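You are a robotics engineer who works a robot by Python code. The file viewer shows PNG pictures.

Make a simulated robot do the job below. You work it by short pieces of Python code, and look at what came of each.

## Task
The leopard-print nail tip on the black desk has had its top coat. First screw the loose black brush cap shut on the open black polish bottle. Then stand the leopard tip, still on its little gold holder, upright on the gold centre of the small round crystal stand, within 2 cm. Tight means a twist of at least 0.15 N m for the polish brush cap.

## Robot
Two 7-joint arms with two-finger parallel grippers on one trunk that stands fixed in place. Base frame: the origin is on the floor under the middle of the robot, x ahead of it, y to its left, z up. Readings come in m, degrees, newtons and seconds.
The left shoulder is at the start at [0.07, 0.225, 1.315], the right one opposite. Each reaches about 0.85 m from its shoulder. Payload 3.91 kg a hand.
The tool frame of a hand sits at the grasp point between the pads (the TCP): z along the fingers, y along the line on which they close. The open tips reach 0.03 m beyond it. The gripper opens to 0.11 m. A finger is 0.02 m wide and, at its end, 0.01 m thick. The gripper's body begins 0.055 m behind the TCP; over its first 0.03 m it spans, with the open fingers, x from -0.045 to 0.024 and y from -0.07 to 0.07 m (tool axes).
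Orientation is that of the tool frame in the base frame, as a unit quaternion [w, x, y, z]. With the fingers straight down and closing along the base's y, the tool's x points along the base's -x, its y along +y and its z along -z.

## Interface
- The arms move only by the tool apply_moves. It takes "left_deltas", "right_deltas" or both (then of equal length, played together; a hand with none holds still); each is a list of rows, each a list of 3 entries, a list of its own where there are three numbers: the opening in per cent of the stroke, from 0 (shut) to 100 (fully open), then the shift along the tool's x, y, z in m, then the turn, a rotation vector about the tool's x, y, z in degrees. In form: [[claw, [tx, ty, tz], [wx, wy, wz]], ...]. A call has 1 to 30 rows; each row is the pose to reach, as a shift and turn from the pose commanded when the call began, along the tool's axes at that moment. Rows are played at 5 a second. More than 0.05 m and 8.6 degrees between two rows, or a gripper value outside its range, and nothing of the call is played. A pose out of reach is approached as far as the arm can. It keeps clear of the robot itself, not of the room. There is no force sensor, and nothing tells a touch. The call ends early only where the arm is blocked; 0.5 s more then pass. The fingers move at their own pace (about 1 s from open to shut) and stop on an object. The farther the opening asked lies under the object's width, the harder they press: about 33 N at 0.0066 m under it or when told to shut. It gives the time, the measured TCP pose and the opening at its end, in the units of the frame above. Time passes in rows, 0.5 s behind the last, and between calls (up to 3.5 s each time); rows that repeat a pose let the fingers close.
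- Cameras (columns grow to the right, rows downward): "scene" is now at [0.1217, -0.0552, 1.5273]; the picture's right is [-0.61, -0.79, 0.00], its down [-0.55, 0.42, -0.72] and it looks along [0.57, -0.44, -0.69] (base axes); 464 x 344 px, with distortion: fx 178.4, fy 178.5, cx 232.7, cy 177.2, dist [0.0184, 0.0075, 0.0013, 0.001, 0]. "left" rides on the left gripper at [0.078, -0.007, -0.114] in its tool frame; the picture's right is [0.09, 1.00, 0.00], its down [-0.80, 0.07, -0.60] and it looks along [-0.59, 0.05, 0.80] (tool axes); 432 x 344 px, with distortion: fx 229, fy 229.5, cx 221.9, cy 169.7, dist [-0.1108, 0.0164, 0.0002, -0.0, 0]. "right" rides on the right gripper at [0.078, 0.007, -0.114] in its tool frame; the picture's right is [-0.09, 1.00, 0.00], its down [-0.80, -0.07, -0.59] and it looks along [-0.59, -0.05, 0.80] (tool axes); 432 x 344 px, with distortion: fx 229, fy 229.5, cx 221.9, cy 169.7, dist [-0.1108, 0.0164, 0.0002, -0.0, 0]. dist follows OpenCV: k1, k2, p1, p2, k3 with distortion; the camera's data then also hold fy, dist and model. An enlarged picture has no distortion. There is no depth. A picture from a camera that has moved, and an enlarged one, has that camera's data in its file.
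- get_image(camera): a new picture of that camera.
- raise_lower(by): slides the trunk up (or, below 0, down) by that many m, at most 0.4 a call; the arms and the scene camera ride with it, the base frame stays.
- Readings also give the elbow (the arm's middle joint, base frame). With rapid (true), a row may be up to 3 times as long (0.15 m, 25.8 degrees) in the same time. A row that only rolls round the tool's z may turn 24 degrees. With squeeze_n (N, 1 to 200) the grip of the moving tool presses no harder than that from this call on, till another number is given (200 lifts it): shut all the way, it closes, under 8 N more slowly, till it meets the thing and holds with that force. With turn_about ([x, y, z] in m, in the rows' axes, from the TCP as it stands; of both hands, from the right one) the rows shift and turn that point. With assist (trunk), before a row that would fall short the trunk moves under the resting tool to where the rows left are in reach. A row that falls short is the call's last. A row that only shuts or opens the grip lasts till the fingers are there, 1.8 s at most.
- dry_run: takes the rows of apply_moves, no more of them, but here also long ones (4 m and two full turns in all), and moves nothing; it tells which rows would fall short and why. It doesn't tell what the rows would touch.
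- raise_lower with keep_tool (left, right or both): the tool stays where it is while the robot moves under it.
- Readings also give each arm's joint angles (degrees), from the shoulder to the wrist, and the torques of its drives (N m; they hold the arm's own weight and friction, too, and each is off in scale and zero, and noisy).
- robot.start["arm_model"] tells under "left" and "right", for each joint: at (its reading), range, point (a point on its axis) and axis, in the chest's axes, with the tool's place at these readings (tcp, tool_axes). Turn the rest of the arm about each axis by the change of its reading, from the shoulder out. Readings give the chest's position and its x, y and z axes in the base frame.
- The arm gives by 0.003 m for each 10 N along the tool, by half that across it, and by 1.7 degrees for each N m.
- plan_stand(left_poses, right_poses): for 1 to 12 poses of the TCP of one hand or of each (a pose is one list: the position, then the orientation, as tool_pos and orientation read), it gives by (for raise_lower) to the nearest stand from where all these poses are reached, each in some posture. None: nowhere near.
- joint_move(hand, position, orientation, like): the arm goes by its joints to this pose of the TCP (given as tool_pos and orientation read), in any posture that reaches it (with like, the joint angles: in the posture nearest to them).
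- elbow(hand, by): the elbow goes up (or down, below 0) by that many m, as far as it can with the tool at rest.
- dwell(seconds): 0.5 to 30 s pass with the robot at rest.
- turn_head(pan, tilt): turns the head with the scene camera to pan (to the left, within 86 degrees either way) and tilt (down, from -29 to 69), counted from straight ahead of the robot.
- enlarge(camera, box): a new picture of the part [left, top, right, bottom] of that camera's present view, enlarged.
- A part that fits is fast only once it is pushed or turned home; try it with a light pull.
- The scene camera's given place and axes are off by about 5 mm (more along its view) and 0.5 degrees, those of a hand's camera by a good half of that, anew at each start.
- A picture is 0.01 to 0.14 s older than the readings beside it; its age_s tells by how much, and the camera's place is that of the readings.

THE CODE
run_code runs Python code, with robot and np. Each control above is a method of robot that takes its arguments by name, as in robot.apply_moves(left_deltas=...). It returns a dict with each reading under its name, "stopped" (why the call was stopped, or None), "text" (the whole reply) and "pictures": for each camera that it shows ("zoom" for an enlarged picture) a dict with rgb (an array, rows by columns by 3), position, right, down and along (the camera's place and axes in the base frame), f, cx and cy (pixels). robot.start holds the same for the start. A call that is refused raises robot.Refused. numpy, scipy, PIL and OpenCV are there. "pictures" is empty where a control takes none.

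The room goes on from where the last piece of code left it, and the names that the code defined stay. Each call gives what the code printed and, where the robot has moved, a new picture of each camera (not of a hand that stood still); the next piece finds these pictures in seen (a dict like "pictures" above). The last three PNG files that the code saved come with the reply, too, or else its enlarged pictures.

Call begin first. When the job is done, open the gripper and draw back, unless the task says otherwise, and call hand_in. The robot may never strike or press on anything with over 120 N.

Request:
begin()

```text
The code runs in /workdir/runs/start0.
t: 0.0
left_tool_pos: [0.445, -0.0129, 0.9773]
left_orientation: [-0.001, 0.001, 1.0, 0.0]
left_finger_gap: 0.1099
left_joint angles: [15.4, -7.1, -34.2, 98.6, 6.8, -115.2, 28.5]
left_joint torques: [8.84, -4.89, 1.53, 9.06, -0.04, 0.05, 0.0]
left_elbow: [0.1637, 0.1769, 1.0343]
right_tool_pos: [0.3428, -0.4123, 0.9835]
right_orientation: [0.0, 0.0, 1.0, 0.001]
right_finger_gap: 0.11
right_joint angles: [-8.6, 97.3, -9.5, 118.1, -70.6, -2.1, 117.7]
right_joint torques: [7.22, 11.37, 6.52, 0.73, 0.1, 0.02, 0.07]
right_elbow: [0.0942, -0.524, 1.3466]
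trunk travel left (down, up): [-0.81, 0.13]
chest position: [0.0037, -0.0027, 1.3146]
chest axes: [[1.0, 0.0002, -0.0029], [-0.0002, 1.0, 0.0022], [0.0029, -0.0022, 1.0]]
head pan, tilt: [-37.7, 43.7]
at 0 s; pictures: scene, right, left
```

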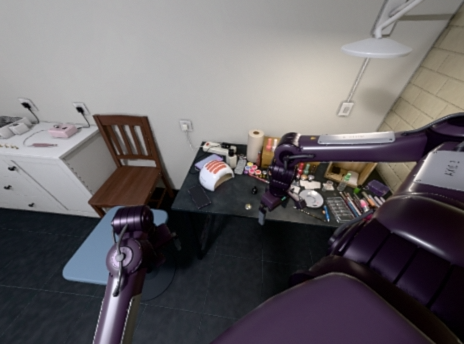

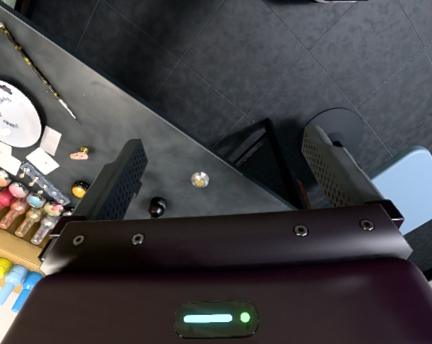

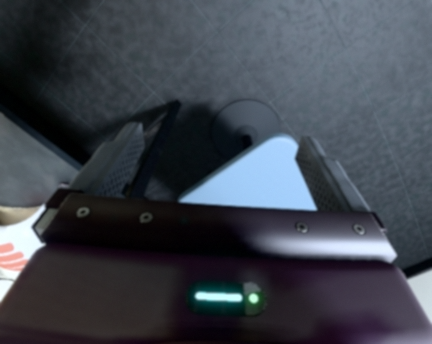

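```python
import json
print(robot.start.keys())
print(robot.start['arm_model'])
for k,v in robot.start['pictures'].items():
    print(k,{a:b for a,b in v.items() if a!='rgb'})
r=robot.enlarge(camera='scene',box=[180,120,340,240])
r=robot.enlarge(camera='right',box=[0,100,230,280])
```

```text
dict_keys(['stopped', 'text', 't', 'left_tool_pos', 'left_orientation', 'left_finger_gap', 'left_joint angles', 'left_joint torques', 'left_elbow', 'right_tool_pos', 'right_orientation', 'right_finger_gap', 'right_joint angles', 'right_joint torques', 'right_elbow', 'trunk travel left (down, up)', 'chest position', 'chest axes', 'head pan, tilt', 'pictures', 'arm_model'])
{'left': {'at': [15.37, -7.06, -34.16, 98.56, 6.84, -115.22, 28.51], 'range': [[-66.0, 170.0], [-23.0, 147.0], [-147.0, 147.0], [2.0, 144.0], [-84.0, 84.0], [-115.0, 115.0], [-172.0, 172.0]], 'point': [[0.0661, 0.1579, 0.0], [0.0661, 0.2279, -0.0001], [0.0901, 0.2167, -0.0861], [0.1615, 0.1793, -0.2811], [0.3772, 0.0236, -0.177], [0.4367, -0.0087, -0.1446], [0.437, -0.0088, -0.1996]], 'axis': [[0.0, -1.0, 0.0022], [0.9634, 0.0006, 0.2679], [-0.2659, 0.125, 0.9559], [-0.5682, -0.8214, -0.0507], [-0.3789, 0.2064, 0.9021], [-0.4771, -0.8788, 0.0007], [-0.0049, 0.0035, 1.0]], 'slides': [False, False, False, False, False, False, False], 'tcp': [0.4377, -0.0093, -0.3346], 'tool_axes': [[-1.0, -0.0002, -0.0049], [-0.0002, 1.0, -0.0035], [0.0049, -0.0035, -1.0]]}, 'right': {'at': [-8.57, 97.32, -9.5, 118.09, -70.56, -2.05, 117.67], 'range': [[-66.0, 170.0], [-23.0, 147.0], [-147.0, 147.0], [2.0, 144.0], [-84.0, 84.0], [-115.0, 115.0], [-172.0, 172.0]], 'point': [[0.0661, -0.1521, 0.0007], [0.0661, -0.2221, 0.0009], [0.0678, -0.3113, 0.0124], [0.0907, -0.52, 0.0333], [0.3369, -0.4101, -0.0615], [0.3359, -0.408, -0.1365], [0.3362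, -0.4081, -0.1915]], 'axis': [[0.0, -1.0, 0.0022], [-0.9893, 0.0003, 0.146], [0.0186, -0.9916, 0.1283], [0.3061, 0.1278, 0.9434], [0.4646, -0.885, -0.0308], [0.8854, 0.4647, 0.0025], [0.0045, -0.0032, -1.0]], 'slides': [False, False, False, False, False, False, False], 'tcp': [0.3368, -0.4086, -0.3265], 'tool_axes': [[-1.0, -0.0004, -0.0045], [-0.0004, 1.0, -0.0032], [0.0045, -0.0032, -1.0]]}}
scene {'position': array([ 0.1217, -0.0552,  1.5273]), 'right': array([-6.110e-01, -7.917e-01,  1.000e-04]), 'down': array([-0.5491,  0.4238, -0.7203]), 'along': array([ 0.5702, -0.4401, -0.6936]), 'f': 178.4, 'cx': 232.7, 'cy': 177.2, 'fy': 178.5, 'dist': array([0.0184, 0.0075, 0.0013, 0.001 , 0.    ]), 'model': 'radial', 'age_s': 0.098}
right {'position': array([ 0.2646, -0.407 ,  1.0977]), 'right': array([0.0884, 0.9961, 0.0016]), 'down': array([ 0.8021, -0.0721,  0.5927]), 'along': array([ 0.5905, -0.0511, -0.8054]), 'f': 229.0, 'cx': 221.9, 'cy': 169.7, 'fy': 229.5, 'dist': array([-0.1108,  0.0164,  0.0002, -0.    ,  0.    ]), 'model': 'radial', 'age_s': 0.079}
left {'position': array([ 0.3653, -0.02  ,  1.091 ]), 'right': array([-0.0887,  0.9961,  0.0021]), 'down': array([0.801 , 0.0702, 0.5946]), 'along': array([ 0.5921,  0.0545, -0.804 ]), 'f': 229.0, 'cx': 221.9, 'cy': 169.7, 'fy': 229.5, 'dist': array([-0.1108,  0.0164,  0.0002, -0.    ,  0.    ]), 'model': 'radial', 'age_s': 0.108}
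at 0 s; pictures: 002_zoom.png, 003_zoom.png
```

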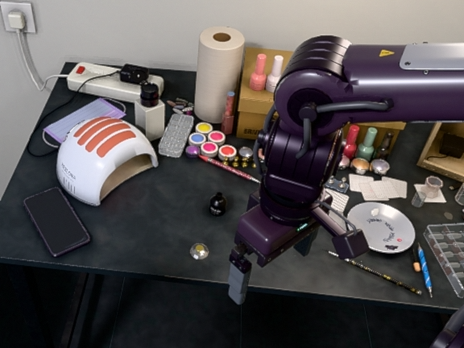

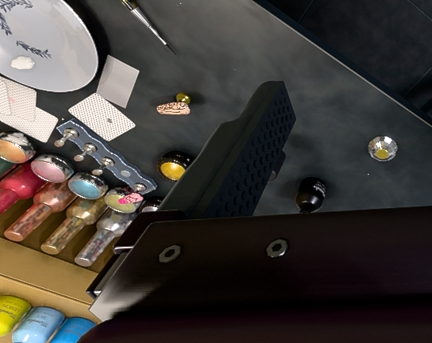

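```python
r=robot.enlarge(camera='right',box=[50,125,120,181])
r=robot.enlarge(camera='right',box=[135,165,220,225])
r=robot.enlarge(camera='scene',box=[232,172,290,215])
print({a:b for a,b in r['pictures']['zoom'].items() if a!='rgb'})
```

```text
{'position': array([ 0.1217, -0.0552,  1.5273]), 'right': array([-6.110e-01, -7.917e-01,  1.000e-04]), 'down': array([-0.5491,  0.4238, -0.7203]), 'along': array([ 0.5702, -0.4401, -0.6936]), 'f': 1430.8, 'cx': 5.7, 'cy': 43.8, 'age_s': 0.098}
at 0 s; pictures: 004_zoom.png, 005_zoom.png, 006_zoom.png
```

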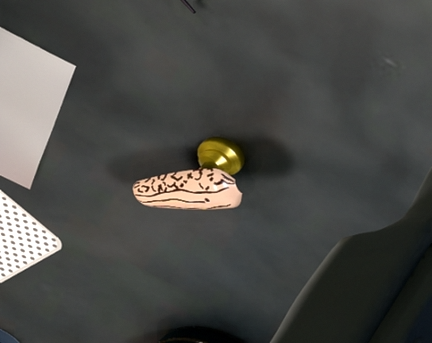

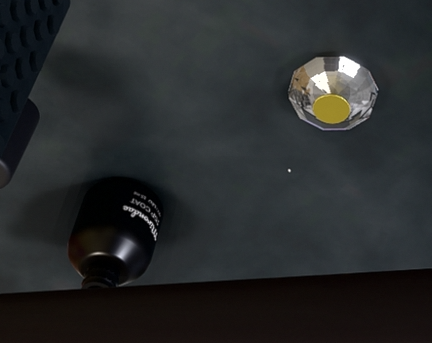

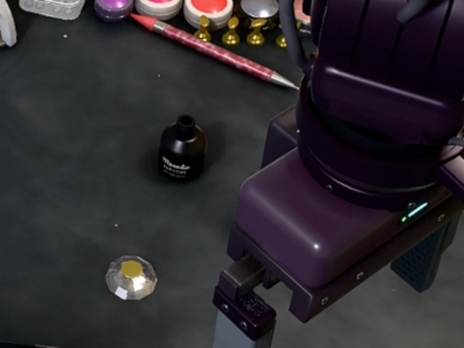

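```python
import cv2
from scipy.spatial.transform import Rotation as Rot
from PIL import Image
np.set_printoptions(precision=4,suppress=True,linewidth=160)
def ray(p,u,v):
    fx=p['f']; fy=p.get('fy',fx)
    if 'dist' in p and p['dist'] is not None:
        K=np.array([[fx,0,p['cx']],[0,fy,p['cy']],[0,0,1.]])
        x,y=cv2.undistortPoints(np.array([[[u,v]]],float),K,np.array(p['dist'],float))[0,0]
    else:
        x=(u-p['cx'])/fx; y=(v-p['cy'])/fy
    d=np.array(p['along'])+x*np.array(p['right'])+y*np.array(p['down'])
    return np.array(p['position'],float),d/np.linalg.norm(d)
def proj(p,P):
    P=np.array(P,float)-p['position']
    c=np.array([P@p['right'],P@p['down'],P@p['along']])
    fx=p['f']; fy=p.get('fy',fx)
    K=np.array([[fx,0,p['cx']],[0,fy,p['cy']],[0,0,1.]])
    d=np.array(p.get('dist',np.zeros(5)),float)
    return cv2.projectPoints(c.reshape(1,3),np.zeros(3),np.zeros(3),K,d)[0][0,0]
def tri(rays):
    A=np.zeros((3,3));b=np.zeros(3)
    for o,d in rays:
        M=np.eye(3)-np.outer(d,d);A+=M;b+=M@o
    P=np.linalg.solve(A,b)
    return P,[float(np.linalg.norm(np.cross(P-o,d))) for o,d in rays]
def onz(p,u,v,z):
    o,d=ray(p,u,v); return o+d*(z-o[2])/d[2]
def zoom(cam,box):
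    return robot.enlarge(camera=cam,box=[int(round(b)) for b in box])['pictures']['zoom']
zs=r['pictures']['zoom']
zr=zoom('right',[135,165,220,225])
print(tri([ray(zs,131,269),ray(zr,331,108)]))
print(tri([ray(zs,185,122),ray(zr,100,288)]))
print(tri([ray(zs,115.5,225),ray(zr,289,170.5)]))
```

```text
(array([ 0.5242, -0.4691,  0.7758]), [0.001924270307980921, 0.001924270307980786])
(array([ 0.5756, -0.5609,  0.8106]), [0.0008417028748993303, 0.0008417028748995176])
(array([ 0.5658, -0.493 ,  0.7622]), [0.0019443912604085768, 0.0019443912604084146])
at 0 s; pictures: 007_zoom.png
```

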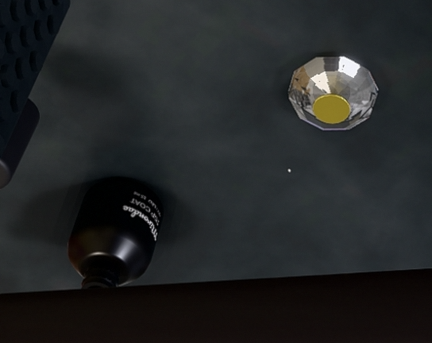

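```python
def q2R(q): return Rot.from_quat([q[1],q[2],q[3],q[0]])
def R2q(R):
    q=R.as_quat(); return [q[3],q[0],q[1],q[2]]
S=robot.start
cmd={h:[np.array(S[h+'_tool_pos']),q2R(S[h+'_orientation']),100.] for h in('left','right')}
last=S
def rep(r,hands=('left','right')):
    print('t',r['t'],'stopped',r['stopped'])
    for h in hands:
        if h+'_tool_pos' in r:
            print(h,np.array(r[h+'_tool_pos']),np.array(r[h+'_orientation']),'gap',r[h+'_finger_gap'],'err',(np.array(r[h+'_tool_pos'])-cmd[h][0])*1000,(q2R(r[h+'_orientation'])*cmd[h][1].inv()).as_rotvec(degrees=True).round(2))
            print('   j',r[h+'_joint angles'],'tq',r[h+'_joint torques'],'elb',r[h+'_elbow'])
def sync(r,h):
    cmd[h][0]=np.array(r[h+'_tool_pos']); cmd[h][1]=q2R(r[h+'_orientation'])
def rows_for(h,poses):
    p0,R0,_=cmd[h]
    return [[float(g),[float(x) for x in R0.inv().apply(np.array(p)-p0)],[float(x) for x in (R0.inv()*R).as_rotvec(degrees=True)]] for p,R,g in poses]
def interp(a,b,step=0.03,astep=7.0,n=None):
    p0,R0,g0=a;p1,R1,g1=b
    rv=(R0.inv()*R1).as_rotvec()
    if n is None: n=max(1,int(np.ceil(np.linalg.norm(p1-p0)/step)),int(np.ceil(np.degrees(np.linalg.norm(rv))/astep)))
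    return [(p0+(p1-p0)*i/n,R0*Rot.from_rotvec(rv*i/n),g1) for i in range(1,n+1)]
def play(h,poses,quiet=False,**kw):
    global last
    for i in range(0,len(poses),30):
        ch=poses[i:i+30]
        r=robot.apply_moves(**{h+'_deltas':rows_for(h,ch)},**kw)
        cmd[h]=[np.array(ch[-1][0],float),ch[-1][1],ch[-1][2]]
        last=r
        if r['stopped']:
            print('STOPPED',r['text']); rep(r,(h,)); sync(r,h); return r
    if not quiet: rep(r,(h,))
    return r
def go(h,p=None,R=None,g=None,step=0.03,astep=7.0,hold=0,quiet=False,**kw):
    a=cmd[h]
    b=(np.array(p,float) if p is not None else a[0],R if R is not None else a[1],g if g is not None else a[2])
    ps=interp(a,b,step,astep); ps+= [ps[-1]]*hold
    return play(h,ps,quiet,**kw)
def dry(h,poses):
    r=robot.dry_run(**{h+'_deltas':rows_for(h,poses)}); print(r['text']); return r
Rdown=q2R([0,0,1,0])
def Rz(a): return Rot.from_euler('z',a,degrees=True)
print(onz(S['pictures']['right'],85.5,150.5,0.765))
print(onz(S['pictures']['right'],135,184,0.77))
r=go('right',[0.43,-0.62,1.0],Rz(-35)*Rdown)
```

```text
[ 0.4451 -0.6642  0.765 ]
[ 0.5235 -0.5946  0.77  ]
t 2.9 stopped None
right [ 0.4284 -0.6206  1.0034] [0.    0.3   0.954 0.001] gap 0.11 err [-1.6 -0.6  3.4] [ 0.11 -0.03  0.09]
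   j [-49.6, 114.8, 13.0, 68.6, -57.6, 28.4, 125.5] tq [11.03, 10.14, 4.77, -3.21, 0.15, 0.15, 0.07] elb [0.1801, -0.4948, 1.3875]
at 3 s; pictures: scene, right
```

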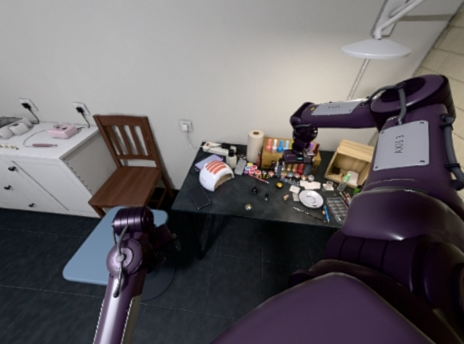

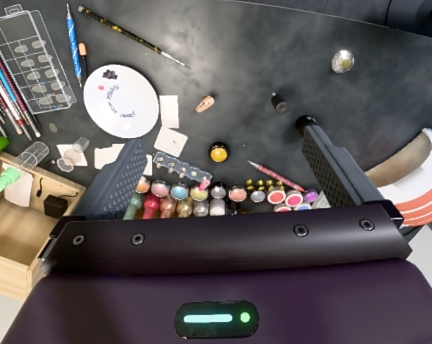

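```python
z1=zoom('right',[245,75,325,139])
z2=zoom('scene',[240,175,298,218])
z3=zoom('right',[170,75,242,132])
```

```text
at 3 s; pictures: 010_zoom.png, 011_zoom.png, 012_zoom.png
```

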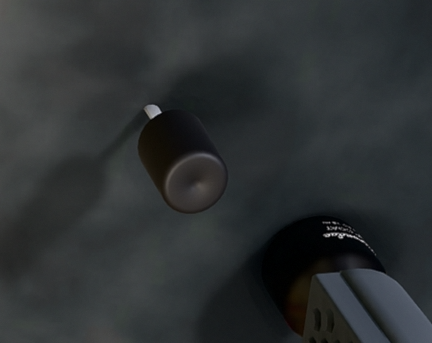

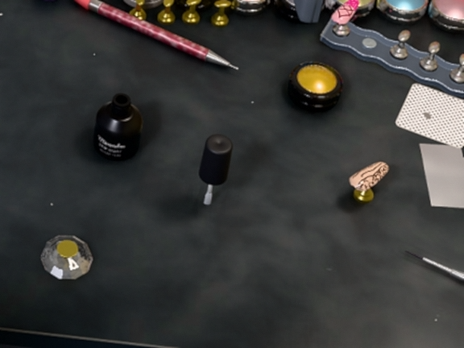

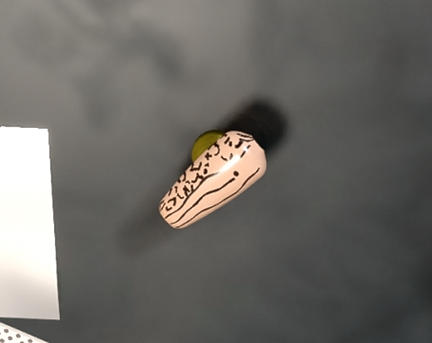

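```python
print('cap top',tri([ray(z1,196,182),ray(z2,219,144)]))
print('brush',tri([ray(z1,150,107),ray(z2,207,204)]))
print('tip narrow end',tri([ray(z3,170,218),ray(z2,386,166)]))
print('tip wide end',tri([ray(z3,252,140),ray(z2,351,182)]))
print('base',tri([ray(z3,212,150),ray(z2,363,195)]))
z4=zoom('scene',[256,188,276,204])
z5=zoom('scene',[245,183,265,199])
z6=zoom('scene',[276,190,296,205])
```

```text
cap top (array([ 0.5069, -0.5813,  0.8167]), [0.003484516861285443, 0.0034845168612854032])
brush (array([ 0.5073, -0.582 ,  0.7524]), [0.0032896120960177883, 0.0032896120960178303])
tip narrow end (array([ 0.4469, -0.6905,  0.7701]), [0.0038634038859946926, 0.003863403885994524])
tip wide end (array([ 0.4469, -0.6569,  0.7755]), [0.0007660828702996333, 0.0007660828702995381])
base (array([ 0.4463, -0.6741,  0.7503]), [0.0022620563630987973, 0.0022620563630987305])
at 3 s; pictures: 013_zoom.png, 014_zoom.png, 015_zoom.png
```

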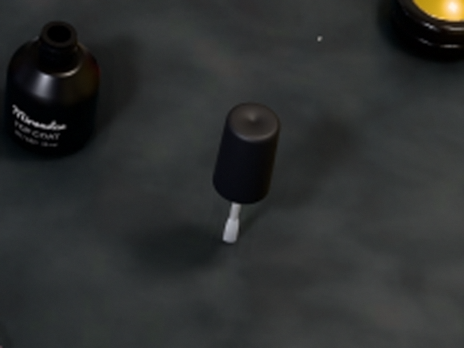

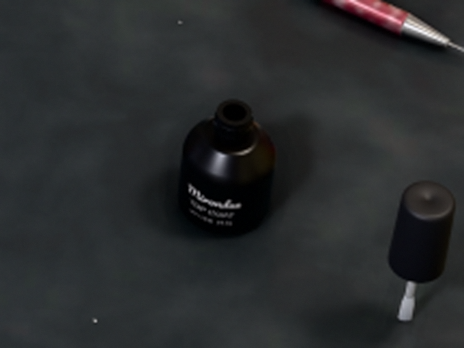

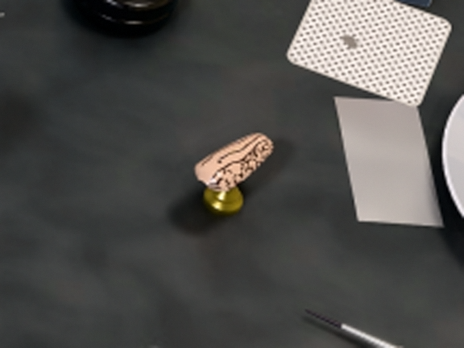

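```python
zd=zoom('scene',[160,135,300,239])
Image.fromarray(zd['rgb']).resize((1392,1032),Image.LANCZOS).save('a.png')
sc=seen['scene']
for uv in [(171,208),(250,217),(330,226),(202,141)]:
    print(uv,onz(sc,*uv,0.755))
def Rside(yaw,pitch):
    # fingers point along heading yaw, pitched down by pitch, camera on top
    a=np.radians(yaw);b=np.radians(pitch)
    z=np.array([np.cos(a)*np.cos(b),np.sin(a)*np.cos(b),-np.sin(b)])
    x=np.array([np.cos(a)*np.sin(b),np.sin(a)*np.sin(b),np.cos(b)])
    return Rot.from_matrix(np.c_[x,np.cross(z,x),z])
for P in [(0.576,-0.561),(0.55,-0.40),(0.53,-0.39),(0.56,-0.35)]:
  for yaw,pit in [(-50,0),(-50,20),(-50,35)]:
    try:
        r=robot.plan_stand(left_poses=[[*P,0.78,*R2q(Rside(yaw,pit))]],right_poses=[[*P,0.85,*R2q(Rdown)],[*P,0.92,*R2q(Rdown)]])
        print(P,yaw,pit,r['text'])
    except Exception as e: print(P,e)
```

```text
(171, 208) [ 0.7727 -0.1448  0.755 ]
(250, 217) [ 0.4747 -0.4389  0.755 ]
(330, 226) [ 0.2019 -0.7122  0.755 ]
(202, 141) [ 1.2345 -0.6071  0.755 ]
(0.576, -0.561) -50 0 by: None
(0.576, -0.561) -50 20 by: None
(0.576, -0.561) -50 35 by: None
(0.55, -0.4) -50 0 by: None
(0.55, -0.4) -50 20 by: None
(0.55, -0.4) -50 35 by: None
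(0.53, -0.39) -50 0 by: -0.5
(0.53, -0.39) -50 20 by: None
(0.53, -0.39) -50 35 by: None
(0.56, -0.35) -50 0 by: -0.4
(0.56, -0.35) -50 20 by: -0.4
(0.56, -0.35) -50 35 by: None
at 3 s; pictures: scene, a.png
```

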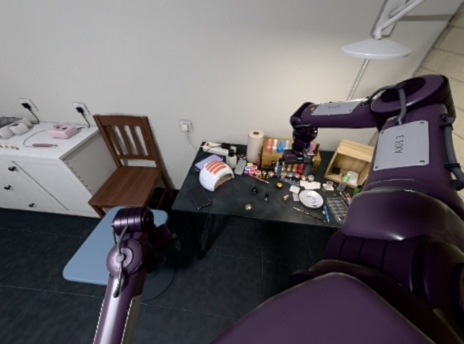

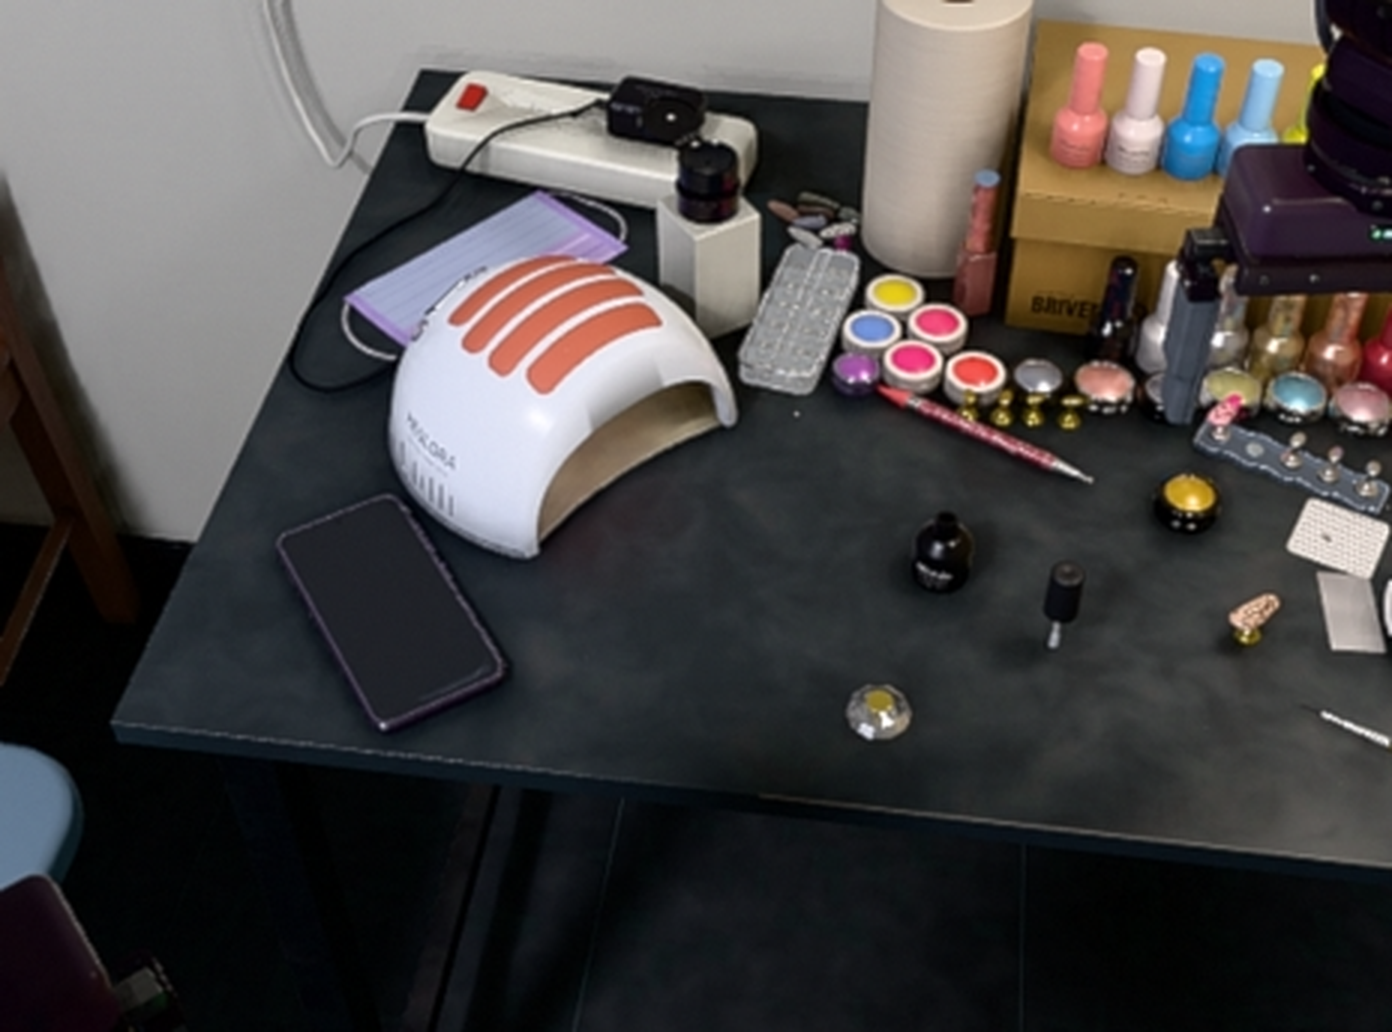

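```python
import time
views=[]
def zat(cam,P,w=72):
    p=robot.get_image(camera=cam)['pictures'][cam]
    u,v=proj(p,P); H,W=p['rgb'].shape[:2]; hh=w*H/W
    l=min(max(u-w/2,0),W-w); t=min(max(v-hh/2,0),H-hh)
    return zoom(cam,[l,t,l+w,t+hh])
def mont(ims,name='m.png',cols=3,scale=1):
    ims=[i['rgb'] if isinstance(i,dict) else i for i in ims]
    H=max(i.shape[0] for i in ims);W=max(i.shape[1] for i in ims)
    rows=(len(ims)+cols-1)//cols
    M=np.zeros((rows*H,cols*W,3),np.uint8)
    for k,i in enumerate(ims): M[k//cols*H:k//cols*H+i.shape[0],k%cols*W:k%cols*W+i.shape[1]]=i[...,:3]
    im=Image.fromarray(M)
    if scale!=1: im=im.resize((int(M.shape[1]*scale),int(M.shape[0]*scale)),Image.LANCZOS)
    im.save(name)
def gam(p,g=0.55):
    a=p['rgb'] if isinstance(p,dict) else p
    return (255*(a/255.)**g).astype(np.uint8)
CAP=np.array([0.507,-0.5815,0.79]);BOT=np.array([0.574,-0.561,0.785]);STD=np.array([0.524,-0.469,0.765]);TIP=np.array([0.446,-0.674,0.765])
def snap():
    d={'r':last,'full':robot.get_image(camera='right')['pictures']['right']}
    for n,P,w in(('cap',CAP,72),('bot',BOT,72),('std',STD,72)):
        d[n]=zat('right',P,w)
    views.append(d); return d
go('right',[0.53,-0.54,0.95],Rz(-20)*Rdown,hold=2); d0=snap()
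go('right',[0.53,-0.54,0.95],Rz(60)*Rdown,hold=2); d1=snap()
mont([gam(d[n]) for d in(d0,d1) for n in('cap','bot','std')])
```

```text
t 4.5 stopped None
right [ 0.521  -0.5443  0.9546] [-0.001  0.18   0.984  0.001] gap 0.11 err [-9.  -4.3  4.6] [ 0.13  0.09 -0.73]
   j [-65.2, 141.8, -3.8, 66.6, -15.4, 41.9, 153.4] tq [16.78, 4.55, 1.09, -4.89, 0.04, -0.05, 0.03] elb [0.2926, -0.4097, 1.3938]
t 7.6 stopped None
right [ 0.5206 -0.5436  0.9568] [-0.001 -0.492  0.87   0.003] gap 0.11 err [-9.4 -3.6  6.8] [ 0.24  0.27 -1.02]
   j [-65.2, 142.2, -4.2, 66.5, -14.9, 42.4, 74.2] tq [16.35, 4.86, 0.84, -5.21, 0.13, 0.09, 0.1] elb [0.295, -0.4084, 1.3976]
at 8 s; pictures: scene, right, m.png
```

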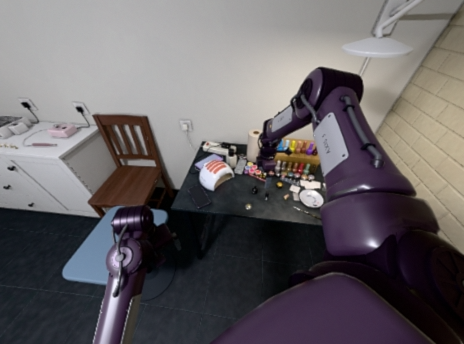

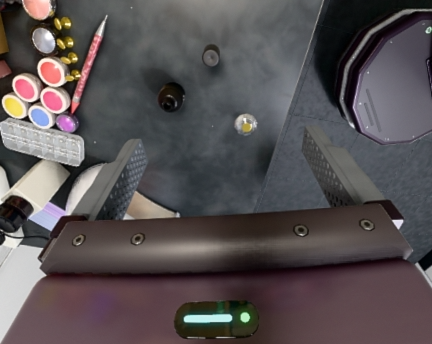

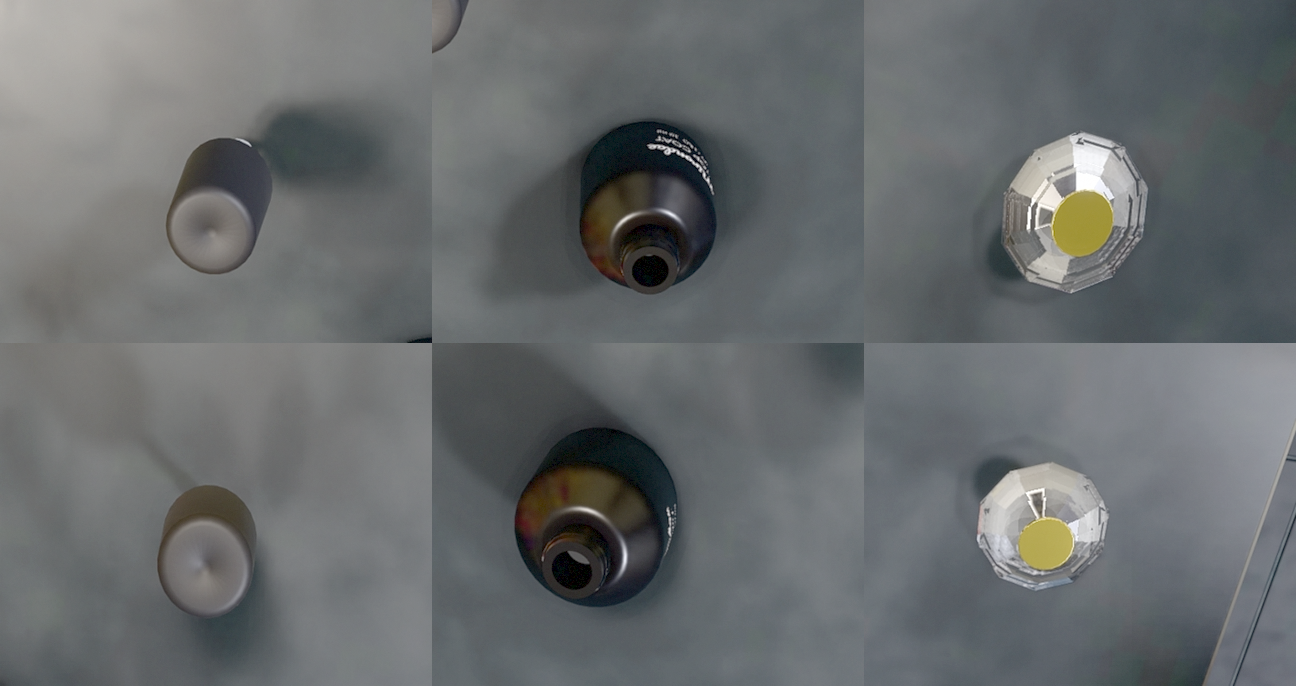

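```python
print(last['text'])
r=robot.elbow(hand='right',by=-0.15); print(r['text']); last=r; rep(r,('right',))
```

```text
t: 7.6
left_tool_pos: [0.445, -0.0131, 0.977]
left_orientation: [-0.001, 0.001, 1.0, 0.0]
left_finger_gap: 0.1099
left_joint angles: [15.4, -7.0, -34.3, 98.8, 6.9, -115.5, 28.6]
left_joint torques: [9.16, -4.87, 1.52, 9.21, -0.01, 0.07, -0.05]
left_elbow: [0.165, 0.1739, 1.0329]
right_tool_pos: [0.5206, -0.5436, 0.9568]
right_orientation: [-0.001, -0.492, 0.87, 0.003]
right_finger_gap: 0.11
right_joint angles: [-65.2, 142.2, -4.2, 66.5, -14.9, 42.4, 74.2]
right_joint torques: [16.35, 4.86, 0.84, -5.21, 0.13, 0.09, 0.1]
right_elbow: [0.295, -0.4084, 1.3976]
right joints allow a turn about the tool's z of: [100.0, -250.0]
trunk travel left (down, up): [-0.81, 0.13]
chest position: [0.0045, -0.0025, 1.3132]
chest axes: [[1.0, 0.0, -0.004], [0.0, 1.0, 0.0023], [0.004, -0.0023, 1.0]]
head pan, tilt: [-37.7, 43.7]
t: 8.1
left_tool_pos: [0.445, -0.013, 0.977]
left_orientation: [-0.001, 0.001, 1.0, 0.0]
left_finger_gap: 0.1099
left_joint angles: [15.4, -7.0, -34.3, 98.8, 6.9, -115.5, 28.6]
left_joint torques: [9.13, -4.56, 1.37, 9.15, -0.06, 0.05, -0.01]
left_elbow: [0.165, 0.1739, 1.0329]
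right_tool_pos: [0.5207, -0.5435, 0.957]
right_orientation: [0.0, -0.492, 0.871, 0.003]
right_finger_gap: 0.11
right_joint angles: [-65.1, 142.2, -4.2, 66.5, -14.9, 42.4, 74.2]
right_joint torques: [16.74, 4.95, 0.64, -4.98, 0.1, 0.03, 0.08]
right_elbow: [0.295, -0.4084, 1.3976]
right hand out of reach, approached as far as the arm can: row 1
trunk travel left (down, up): [-0.81, 0.13]
chest position: [0.0045, -0.0024, 1.3132]
chest axes: [[1.0, 0.0, -0.004], [0.0, 1.0, 0.0022], [0.004, -0.0022, 1.0]]
head pan, tilt: [-37.7, 43.7]
t 8.1 stopped None
right [ 0.5207 -0.5435  0.957 ] [ 0.    -0.492  0.871  0.003] gap 0.11 err [-9.3 -3.5  7. ] [ 0.3   0.17 -1.08]
   j [-65.1, 142.2, -4.2, 66.5, -14.9, 42.4, 74.2] tq [16.74, 4.95, 0.64, -4.98, 0.1, 0.03, 0.08] elb [0.295, -0.4084, 1.3976]
at 8 s; pictures: scene
```

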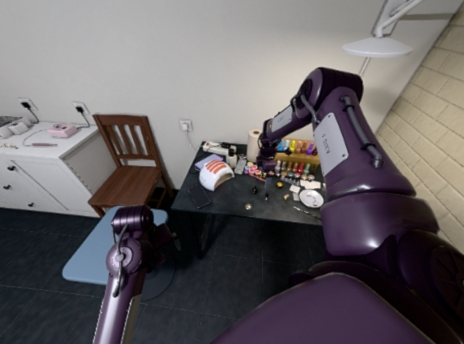

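```python
from scipy.optimize import least_squares
AM=S['arm_model']
def fk(h,q,chest):
    m=AM[h]; R=np.eye(3); t=np.zeros(3); pts=[]
    for i in range(7):
        a=np.array(m['axis'][i]);a=a/np.linalg.norm(a);p=np.array(m['point'][i])
        pts.append(R@p+t+chest)
        Ri=Rot.from_rotvec(a*np.radians(q[i]-m['at'][i])).as_matrix()
        t=t+R@(p-Ri@p); R=R@Ri
    return R@np.array(m['tcp'])+t+chest, Rot.from_matrix(R@np.array(m['tool_axes']).T), np.array(pts)
print(fk('right',last['right_joint angles'],np.array(last['chest position']))[0])
def iks(h,p,R,cz,n=25,seed=0,q0=None,free7=False):
    rng=np.random.default_rng(seed); rg=np.array(AM[h]['range']); ch=np.array([0.004,-0.0025,cz]); out=[]
    mid=rg.mean(1);half=(rg[:,1]-rg[:,0])/2
    def f(q):
        P,Q,_=fk(h,q,ch)
        eo=(Q*R.inv()).as_rotvec() if not free7 else Q.apply([0,0,1])-R.apply([0,0,1])
        w=((q-mid)/half)**4*0.01
        if not free7: w[6]*=0.1
        return np.r_[(P-p)*10,eo*3,w]
    for k in range(n):
        s=least_squares(f,rng.uniform(rg[:,0]*0.9+rg[:,1]*0.1,rg[:,1]*0.9+rg[:,0]*0.1) if q0 is None else np.clip(q0,rg[:,0]+.1,rg[:,1]-.1),bounds=(rg[:,0],rg[:,1]),max_nfev=80,x_scale=50)
        if np.linalg.norm(s.fun[:6])<0.01:
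            mg=np.minimum(s.x-rg[:,0],rg[:,1]-s.x)[:6].min()
            if not any(np.abs(s.x-o[1])[:6].max()<15 for o in out): out.append((mg,s.x,fk(h,s.x,ch)[2][3]))
        if q0 is not None: break
    return sorted(out,key=lambda o:-o[0])
t0=time.time()
for cz in(1.3146,1.2,1.1):
  for P in[(0.574,-0.561,0.83),(0.574,-0.561,0.93),(0.507,-0.58,0.83),(0.45,-0.3,0.95)]:
    for o in iks('right',np.array(P),Rdown,cz,n=8,free7=True): print(cz,P,round(o[0]),o[1].round(0),o[2].round(2))
print(time.time()-t0)
```

```text
[ 0.5197 -0.5424  0.9619]
1.3146 (0.507, -0.58, 0.83) 33 [ 38.  22.  33.  35.  23. -78.  54.] [ 0.25 -0.35  1.11]
1.3146 (0.507, -0.58, 0.83) 20 [ 41.  37.  14.  22. -46. -66. -36.] [ 0.24 -0.41  1.15]
1.3146 (0.507, -0.58, 0.83) 18 [  68.   39. -129.   20.  -47.   39.   33.] [ 0.29 -0.4   1.22]
1.3146 (0.45, -0.3, 0.95) 16 [  94.   58. -115.  101.  -68.   -2.  -32.] [ 0.25 -0.47  1.32]
1.3146 (0.45, -0.3, 0.95) 5 [-61. 137.  27. 105. -45.  10.   9.] [ 0.28 -0.42  1.41]
1.3146 (0.45, -0.3, 0.95) 1 [115. -19. 146. 105.  39.  12. -12.] [ 0.34 -0.14  1.42]
1.2 (0.574, -0.561, 0.83) 0 [  82.   33. -147.   16.  -53.   54.   32.] [ 0.32 -0.38  1.15]
1.2 (0.574, -0.561, 0.93) 6 [101.  29. 141.  32.  61.  52.  61.] [ 0.32 -0.38  1.24]
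1.2 (0.574, -0.561, 0.93) 0 [  96.   35. -147.   22.  -70.   51.   22.] [ 0.32 -0.39  1.21]
1.2 (0.574, -0.561, 0.93) 0 [-66. 146.  -4.  51. -18.  58.  48.] [ 0.3  -0.39  1.28]
1.2 (0.507, -0.58, 0.83) 18 [ 89.  24. 123.  43.  66.  23.  46.] [ 0.34 -0.36  1.19]
1.2 (0.507, -0.58, 0.83) 15 [  86.   55. -115.   41.  -69.   20.   18.] [ 0.26 -0.46  1.18]
1.2 (0.45, -0.3, 0.95) 14 [-44. 133.  30. 111. -59.  20.   9.] [ 0.23 -0.44  1.34]
1.2 (0.45, -0.3, 0.95) 10 [ 122.   57. -129.  109.  -74.   13.   44.] [ 0.23 -0.47  1.28]
1.2 (0.45, -0.3, 0.95) 0 [135. -20. 147. 113.  41.  26. -17.] [ 0.28 -0.13  1.39]
1.1 (0.574, -0.561, 0.83) 6 [101.  29. 141.  32.  61.  52.  61.] [ 0.32 -0.38  1.14]
1.1 (0.574, -0.561, 0.83) 0 [  96.   35. -147.   22.  -70.   51.   22.] [ 0.32 -0.39  1.11]
1.1 (0.574, -0.561, 0.83) 0 [-66. 146.  -4.  51. -18.  58.  48.] [ 0.3  -0.39  1.18]
1.1 (0.574, -0.561, 0.93) 3 [116.  29. 144.  39.  57.  64.  58.] [ 0.31 -0.38  1.2 ]
1.1 (0.574, -0.561, 0.93) 0 [-62. 147.   7.  40. -56.  64.  17.] [ 0.3  -0.39  1.2 ]
1.1 (0.507, -0.58, 0.83) 21 [107.  21. 125.  56.  63.  36.  44.] [ 0.33 -0.35  1.17]
1.1 (0.507, -0.58, 0.83) 11 [-55. 134.   6.  63. -44.  45.  31.] [ 0.25 -0.44  1.2 ]
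1.1 (0.507, -0.58, 0.83) 7 [ 107.   57. -129.   49.  -77.   23.   38.] [ 0.24 -0.47  1.14]
1.1 (0.45, -0.3, 0.95) 11 [-29. 136.  30. 111. -67.  33.  14.] [ 0.19 -0.43  1.29]
1.1 (0.45, -0.3, 0.95) 6 [ 142.   51. -137.  109.  -78.   28.   51.] [ 0.2  -0.45  1.25]
1.1 (0.45, -0.3, 0.95) 2 [149. -21. 145. 113.  46.  40. -24.] [ 0.23 -0.13  1.34]
13.113900423049927
at 8 s; pictures: none, as the robot has not moved
```

```python
for cz in(1.3146,1.25,1.2,1.15):
  for P in[(0.574,-0.561,0.80),(0.574,-0.561,0.90),(0.507,-0.58,0.83),(0.507,-0.58,0.92),(0.5,-0.4,0.92),(0.45,-0.3,0.92)]:
    o=iks('right',np.array(P),Rdown,cz,q0=np.array([38,22,20,45,0,-90,0.]),free7=True)
    print(cz,P,[(round(a[0]),a[1].round(0),a[2].round(2)) for a in o])
```

```text
1.3146 (0.574, -0.561, 0.8) []
1.3146 (0.574, -0.561, 0.9) [(27, array([ 47.,  29.,  21.,  29., -17., -83., -35.]), array([ 0.27, -0.38,  1.15]))]
1.3146 (0.507, -0.58, 0.83) [(33, array([ 39.,  22.,  33.,  35.,  25., -77., -46.]), array([ 0.25, -0.35,  1.11]))]
1.3146 (0.507, -0.58, 0.92) [(23, array([ 40.,  24.,  23.,  46.,  52., -92.,  33.]), array([ 0.26, -0.35,  1.12]))]
1.3146 (0.5, -0.4, 0.92) [(10, array([  16.,    8.,   19.,   87.,    8., -105.,   42.]), array([ 0.17, -0.27,  1.04]))]
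1.3146 (0.45, -0.3, 0.92) [(7, array([   3.,    4.,    6.,  104.,   13., -108.,   39.]), array([ 0.11, -0.25,  1.02]))]
1.25 (0.574, -0.561, 0.8) [(13, array([ 53.,  28.,  19.,  15.,  -0., -74., -61.]), array([ 0.29, -0.37,  1.11]))]
1.25 (0.574, -0.561, 0.9) [(26, array([ 53.,  34.,  21.,  28., -50., -88.,  42.]), array([ 0.28, -0.4 ,  1.12]))]
1.25 (0.507, -0.58, 0.83) [(28, array([ 40.,  22.,  27.,  43.,  47., -87.,  42.]), array([ 0.26, -0.35,  1.05]))]
1.25 (0.507, -0.58, 0.92) [(10, array([  33.,   24.,   32.,   64.,    0., -105.,   45.]), array([ 0.23, -0.36,  1.04]))]
1.25 (0.5, -0.4, 0.92) [(0, array([  19.,    9.,   19.,   93.,    4., -115.,   46.]), array([ 0.19, -0.28,  0.98]))]
1.25 (0.45, -0.3, 0.92) []
1.2 (0.574, -0.561, 0.8) [(27, array([ 49.,  31.,  20.,  29., -29., -83., -33.]), array([ 0.27, -0.38,  1.05]))]
1.2 (0.574, -0.561, 0.9) [(14, array([  51.,   28.,   30.,   43.,  -39., -101.,   50.]), array([ 0.28, -0.38,  1.05]))]
1.2 (0.507, -0.58, 0.83) [(16, array([ 37.,  25.,  20.,  53.,  46., -99.,  37.]), array([ 0.25, -0.36,  1.  ]))]
1.2 (0.507, -0.58, 0.92) [(4, array([  36.,   26.,   31.,   68.,    0., -111.,   48.]), array([ 0.24, -0.36,  1.  ]))]
1.2 (0.5, -0.4, 0.92) []
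1.2 (0.45, -0.3, 0.92) []
1.15 (0.574, -0.561, 0.8) [(26, array([ 53.,  34.,  21.,  28., -50., -88.,  42.]), array([ 0.28, -0.4 ,  1.02]))]
1.15 (0.574, -0.561, 0.9) [(7, array([  50.,   27.,   21.,   53.,    0., -108.,   48.]), array([ 0.28, -0.37,  1.  ]))]
1.15 (0.507, -0.58, 0.83) [(9, array([  34.,   24.,   31.,   65.,    0., -106.,   45.]), array([ 0.23, -0.36,  0.94]))]
1.15 (0.507, -0.58, 0.92) []
1.15 (0.5, -0.4, 0.92) []
1.15 (0.45, -0.3, 0.92) []
at 8 s; pictures: none, as the robot has not moved
```

```python
t0=time.time()
cz=1.3146
for P in[(0.5,-0.2),(0.55,-0.2),(0.6,-0.2),(0.55,-0.27),(0.6,-0.27),(0.55,-0.1),(0.6,-0.1),(0.58,-0.35)]:
  for dz in(0.48,0.43,0.38,0.33):
    z=cz-dz
    yaw=np.degrees(np.arctan2(P[1]-0.225,P[0]-0.07))
    L=[]
    for pit in (0,20):
        o=iks('left',np.array([*P,z]),Rside(yaw,pit),cz,q0=np.array([30,-5,-35,60,0,-10,0.]))
        L.append((round(o[0][0]),o[0][1].round(0).tolist()) if o else None)
    Rr=[]
    for dd in(0.03,0.10):
        o=iks('right',np.array([*P,z+dd]),Rdown,cz,q0=np.array([38,22,20,45,0,-90,0.]),free7=True)
        Rr.append(round(o[0][0]) if o else None)
    print(P,dz,round(yaw),Rr,L)
print(time.time()-t0)
```

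```text
(0.5, -0.2) 0.48 -45 [16, 6] [(12, [20.0, -11.0, -68.0, 36.0, 25.0, 28.0, -151.0]), (24, [29.0, 1.0, -83.0, 58.0, 20.0, -8.0, -141.0])]
(0.5, -0.2) 0.43 -45 [9, None] [(22, [25.0, -1.0, -82.0, 54.0, 33.0, 11.0, -142.0]), (29, [36.0, 6.0, -90.0, 70.0, 21.0, -18.0, -134.0])]
(0.5, -0.2) 0.38 -45 [1, None] [(28, [29.0, 5.0, -85.0, 68.0, 34.0, 2.0, -142.0]), (33, [41.0, 10.0, -91.0, 80.0, 19.0, -26.0, -131.0])]
(0.5, -0.2) 0.33 -45 [None, None] [(32, [33.0, 9.0, -86.0, 78.0, 33.0, -7.0, -143.0]), (34, [40.0, 11.0, -83.0, 88.0, 13.0, -32.0, -135.0])]
(0.55, -0.2) 0.48 -42 [19, 9] [(1, [27.0, -22.0, -43.0, 16.0, 7.0, 39.0, -172.0]), (18, [34.0, -5.0, -84.0, 45.0, 19.0, -6.0, -134.0])]
(0.55, -0.2) 0.43 -42 [12, 2] [(15, [28.0, -8.0, -77.0, 41.0, 32.0, 15.0, -140.0]), (24, [38.0, 1.0, -86.0, 60.0, 18.0, -16.0, -132.0])]
(0.55, -0.2) 0.38 -42 [4, None] [(22, [32.0, -1.0, -82.0, 57.0, 32.0, 3.0, -139.0]), (28, [43.0, 5.0, -87.0, 71.0, 15.0, -24.0, -129.0])]
(0.55, -0.2) 0.33 -42 [None, None] [(27, [36.0, 4.0, -84.0, 69.0, 32.0, -6.0, -139.0]), (31, [44.0, 8.0, -82.0, 80.0, 11.0, -30.0, -131.0])]
(0.6, -0.2) 0.48 -39 [27, 13] [None, (7, [38.0, -16.0, -78.0, 25.0, 16.0, 2.0, -133.0])]
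(0.6, -0.2) 0.43 -39 [16, 6] [(4, [30.0, -19.0, -48.0, 25.0, 13.0, 28.0, -163.0]), (18, [42.0, -5.0, -85.0, 47.0, 16.0, -12.0, -127.0])]
(0.6, -0.2) 0.38 -39 [9, None] [(15, [36.0, -8.0, -80.0, 43.0, 31.0, 6.0, -135.0]), (23, [45.0, 0.0, -84.0, 60.0, 13.0, -20.0, -127.0])]
(0.6, -0.2) 0.33 -39 [2, None] [(22, [40.0, -1.0, -82.0, 58.0, 31.0, -4.0, -135.0]), (27, [48.0, 4.0, -82.0, 69.0, 9.0, -27.0, -126.0])]
(0.55, -0.27) 0.48 -46 [20, 9] [None, None]
(0.55, -0.27) 0.43 -46 [12, 2] [None, (10, [41.0, -13.0, -87.0, 42.0, 14.0, -10.0, -130.0])]
(0.55, -0.27) 0.38 -46 [5, None] [(8, [34.0, -15.0, -79.0, 40.0, 27.0, 10.0, -140.0]), (16, [44.0, -7.0, -87.0, 56.0, 12.0, -19.0, -129.0])]
(0.55, -0.27) 0.33 -46 [None, None] [(15, [39.0, -8.0, -85.0, 54.0, 29.0, -2.0, -136.0]), (19, [48.0, -4.0, -86.0, 66.0, 8.0, -26.0, -126.0])]
(0.6, -0.27) 0.48 -43 [29, 13] [None, None]
(0.6, -0.27) 0.43 -43 [16, 6] [None, None]
(0.6, -0.27) 0.38 -43 [9, None] [None, (9, [49.0, -14.0, -88.0, 41.0, 10.0, -14.0, -122.0])]
(0.6, -0.27) 0.33 -43 [2, None] [(8, [43.0, -15.0, -83.0, 39.0, 28.0, 3.0, -131.0]), (14, [53.0, -9.0, -87.0, 53.0, 6.0, -21.0, -120.0])]
(0.55, -0.1) 0.48 -34 [17, 10] [(22, [23.0, -1.0, -73.0, 42.0, 37.0, 20.0, -139.0]), (34, [34.0, 11.0, -89.0, 63.0, 27.0, -14.0, -129.0])]
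(0.55, -0.1) 0.43 -34 [13, 3] [(31, [26.0, 8.0, -81.0, 59.0, 40.0, 7.0, -138.0]), (40, [41.0, 17.0, -94.0, 75.0, 26.0, -23.0, -125.0])]
(0.55, -0.1) 0.38 -34 [5, None] [(37, [31.0, 14.0, -85.0, 73.0, 40.0, -3.0, -138.0]), (44, [44.0, 21.0, -92.0, 85.0, 23.0, -29.0, -125.0])]
(0.55, -0.1) 0.33 -34 [None, None] [(42, [36.0, 19.0, -88.0, 83.0, 41.0, -11.0, -138.0]), (46, [45.0, 23.0, -86.0, 94.0, 18.0, -35.0, -127.0])]
(0.6, -0.1) 0.48 -32 [21, 15] [(13, [24.0, -10.0, -47.0, 29.0, 18.0, 32.0, -159.0]), (28, [37.0, 5.0, -86.0, 52.0, 23.0, -11.0, -126.0])]
(0.6, -0.1) 0.43 -32 [16, 7] [(25, [30.0, 2.0, -78.0, 47.0, 38.0, 9.0, -134.0]), (35, [43.0, 12.0, -90.0, 65.0, 22.0, -20.0, -122.0])]
(0.6, -0.1) 0.38 -32 [10, 1] [(32, [33.0, 9.0, -81.0, 62.0, 37.0, -1.0, -135.0]), (39, [45.0, 16.0, -87.0, 76.0, 19.0, -27.0, -124.0])]
(0.6, -0.1) 0.33 -32 [3, None] [(37, [38.0, 14.0, -84.0, 73.0, 37.0, -10.0, -135.0]), (43, [52.0, 20.0, -90.0, 84.0, 15.0, -33.0, -118.0])]
(0.58, -0.35) 0.48 -48 [27, 13] [None, None]
(0.58, -0.35) 0.43 -48 [15, 6] [None, None]
(0.58, -0.35) 0.38 -48 [8, None] [None, None]
(0.58, -0.35) 0.33 -48 [2, None] [None, None]
24.551363468170166
at 8 s; pictures: none, as the robot has not moved
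```

```python
sync(last,'right')
go('right',[0.40,-0.42,1.0],Rz(30)*Rdown,hold=1)
r=robot.raise_lower(by=0.1); last=r; sync(r,'right'); sync(r,'left'); rep(r)
tgt=np.array([0.46,-0.44,1.0])
o=iks('right',tgt,Rz(30)*Rdown,1.4146,q0=np.array([20,15,20,75,10,-100,0.])); print(o)
r=robot.joint_move(hand='right',position=tgt.tolist(),orientation=R2q(Rz(30)*Rdown),like=o[0][1].tolist()); last=r
cmd['right'][0]=tgt; cmd['right'][1]=Rz(30)*Rdown
print(r['text']); rep(r)
```

```text
t 10.0 stopped None
right [ 0.4    -0.4233  0.9964] [ 0.001 -0.263  0.965 -0.002] gap 0.11 err [ 0.  -3.3 -3.6] [-0.19 -0.17  0.49]
   j [-31.7, 127.8, -2.7, 111.3, -42.4, 15.9, 98.3] tq [11.35, 8.95, 4.16, -1.68, 0.07, 0.14, 0.01] elb [0.1823, -0.4631, 1.4564]
t 11.7 stopped None
left [ 0.4441 -0.0141  1.0752] [-0.001  0.001  1.     0.   ] gap 0.1099 err [0. 0. 0.] [0. 0. 0.]
   j [15.2, -7.1, -34.1, 98.6, 6.5, -115.2, 28.8] tq [9.49, -5.24, 1.57, 9.51, -0.05, -0.07, 0.03] elb [0.1605, 0.1783, 1.1344]
right [ 0.4019 -0.4234  1.0972] [ 0.001 -0.263  0.965 -0.002] gap 0.11 err [0. 0. 0.] [0. 0. 0.]
   j [-32.2, 127.4, -2.3, 111.1, -42.6, 15.6, 98.1] tq [11.15, 8.81, 4.3, -1.49, -0.01, 0.14, 0.06] elb [0.1836, -0.4638, 1.5576]
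[(np.float64(11.92360934449053), array([  11.2466,    7.7557,   25.2125,   89.2141,    9.5176, -103.0764,  -65.506 ]), array([ 0.1464, -0.2742,  1.1289]))]
t: 16.8
left_tool_pos: [0.4432, -0.0139, 1.0763]
left_orientation: [-0.001, 0.001, 1.0, 0.0]
left_finger_gap: 0.1099
left_joint angles: [15.3, -7.1, -34.2, 98.6, 6.5, -115.3, 28.9]
left_joint torques: [9.36, -5.24, 1.27, 9.02, -0.03, 0.02, -0.02]
left_elbow: [0.1605, 0.1783, 1.1344]
right_tool_pos: [0.4595, -0.4394, 1.0011]
right_orientation: [0.0, -0.26, 0.966, 0.003]
right_finger_gap: 0.11
right_joint angles: [10.8, 7.5, 25.5, 90.6, 9.4, -103.7, -65.7]
right_joint torques: [10.31, 5.36, -0.62, 8.53, 0.05, 0.09, 0.1]
right_elbow: [0.144, -0.2729, 1.129]
trunk travel left (down, up): [-0.91, 0.03]
chest position: [0.0048, -0.002, 1.4139]
chest axes: [[1.0, 0.0, -0.0033], [0.0, 1.0, 0.0016], [0.0033, -0.0016, 1.0]]
head pan, tilt: [-37.7, 43.7]
t 16.8 stopped None
left [ 0.4432 -0.0139  1.0763] [-0.001  0.001  1.     0.   ] gap 0.1099 err [-0.9  0.2  1.1] [0. 0. 0.]
   j [15.3, -7.1, -34.2, 98.6, 6.5, -115.3, 28.9] tq [9.36, -5.24, 1.27, 9.02, -0.03, 0.02, -0.02] elb [0.1605, 0.1783, 1.1344]
right [ 0.4595 -0.4394  1.0011] [ 0.    -0.26   0.966  0.003] gap 0.11 err [-0.5  0.6  1.1] [0.33 0.09 0.13]
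   j [10.8, 7.5, 25.5, 90.6, 9.4, -103.7, -65.7] tq [10.31, 5.36, -0.62, 8.53, 0.05, 0.09, 0.1] elb [0.144, -0.2729, 1.129]
at 17 s; pictures: scene, right, left
```

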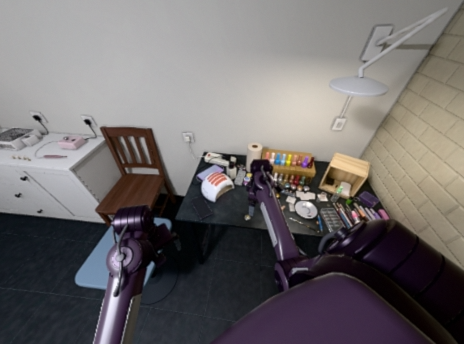

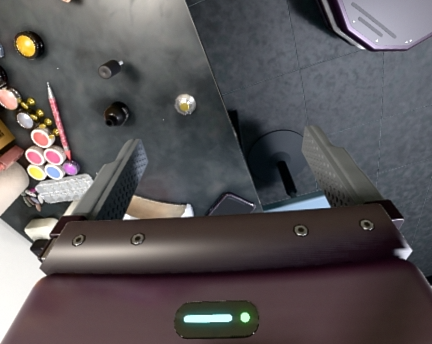

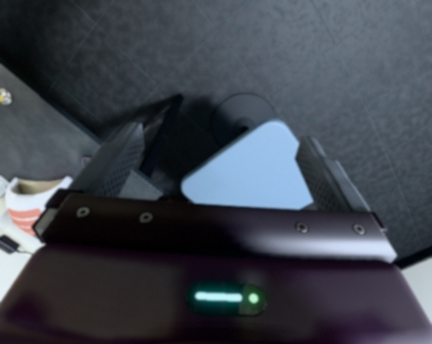

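```python
go('right',[0.52,-0.53,1.03],hold=1)
def trunk(by,**kw):
    global last
    r=robot.raise_lower(by=by,**kw); last=r
    kt=kw.get('keep_tool')
    for h in('left','right'):
        if kt not in(h,'both'): cmd[h][0]=cmd[h][0]+np.array([0,0,by])
    rep(r); print('chest',r['chest position']); return r
trunk(-0.1)
for yaw in(30,120,-60,-150):
    go('right',[0.52,-0.53,0.93],Rz(yaw)*Rdown,astep=8.5,hold=3) if yaw!=-60 else (go('right',None,Rz(30)*Rdown,astep=8.5,quiet=True),go('right',None,Rz(-60)*Rdown,astep=8.5,hold=3))
    snap()
mont([gam(d[n]) for d in views[2:4] for n in('cap','bot','std')],'m1.png')
mont([gam(d[n]) for d in views[4:6] for n in('cap','bot','std')],'m2.png')
```

```text
t 18.8 stopped None
right [ 0.5205 -0.5291  1.0307] [ 0.    -0.26   0.966  0.003] gap 0.11 err [0.5 0.9 0.7] [0.33 0.09 0.13]
   j [28.6, 18.1, 28.2, 67.6, 5.4, -101.0, -68.5] tq [14.18, 7.46, -0.45, 8.82, 0.07, -0.03, 0.02] elb [0.2218, -0.3278, 1.1759]
t 20.5 stopped None
left [ 0.4438 -0.0132  0.9788] [-0.001  0.001  1.     0.   ] gap 0.1099 err [-0.3  0.9  3.6] [0. 0. 0.]
   j [15.5, -7.0, -34.4, 98.7, 7.0, -115.4, 28.5] tq [8.97, -4.26, 1.38, 9.05, 0.01, 0.13, -0.04] elb [0.1638, 0.177, 1.0312]
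right [ 0.5207 -0.5287  0.9312] [ 0.001 -0.26   0.966  0.002] gap 0.11 err [0.7 1.3 1.2] [ 0.25 -0.05  0.13]
   j [28.6, 18.1, 27.8, 67.7, 6.6, -101.1, -69.3] tq [14.1, 7.47, -0.36, 8.25, 0.04, 0.11, 0.1] elb [0.2203, -0.3256, 1.0722]
chest [0.0044, -0.0021, 1.3137]
t 21.5 stopped None
right [ 0.5206 -0.5283  0.9322] [ 0.    -0.26   0.966  0.003] gap 0.11 err [0.6 1.7 2.2] [0.33 0.09 0.13]
   j [28.7, 18.2, 27.8, 67.3, 6.5, -100.9, -69.3] tq [14.33, 7.93, -0.64, 8.52, 0.1, 0.03, 0.08] elb [0.2206, -0.3251, 1.0738]
t 25.2 stopped None
right [ 0.5206 -0.5282  0.9326] [ 0.002  0.865 -0.502 -0.002] gap 0.11 err [0.6 1.8 2.6] [-0.08  0.31 -0.26]
   j [31.9, 18.3, 38.1, 63.4, -37.5, -101.3, -123.9] tq [13.79, 7.49, -0.85, 8.47, 0.06, 0.09, 0.06] elb [0.2285, -0.331, 1.0842]
t 32.0 stopped None
right [ 0.5203 -0.5296  0.9318] [0.    0.5   0.866 0.   ] gap 0.11 err [0.3 0.4 1.8] [ 0.  0. -0.]
   j [44.6, 21.7, 11.8, 42.7, 83.9, -96.6, -47.6] tq [16.33, 6.29, -0.8, 7.73, 0.05, 0.02, 0.07] elb [0.2809, -0.3426, 1.1291]
t 32.5 stopped None
right [ 0.5199 -0.5291  0.9314] [-0.001  0.537  0.844  0.   ] gap 0.11 err [-0.1  0.9  1.4] [ 0.12  0.03 85.07]
   j [45.4, 21.5, 12.5, 41.6, 85.4, -95.7, -44.6] tq [17.41, 6.42, -0.78, 7.4, 0.16, 0.06, 0.07] elb [0.2804, -0.3435, 1.1307]
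at 33 s; pictures: scene, right, left, m1.png, m2.png
```

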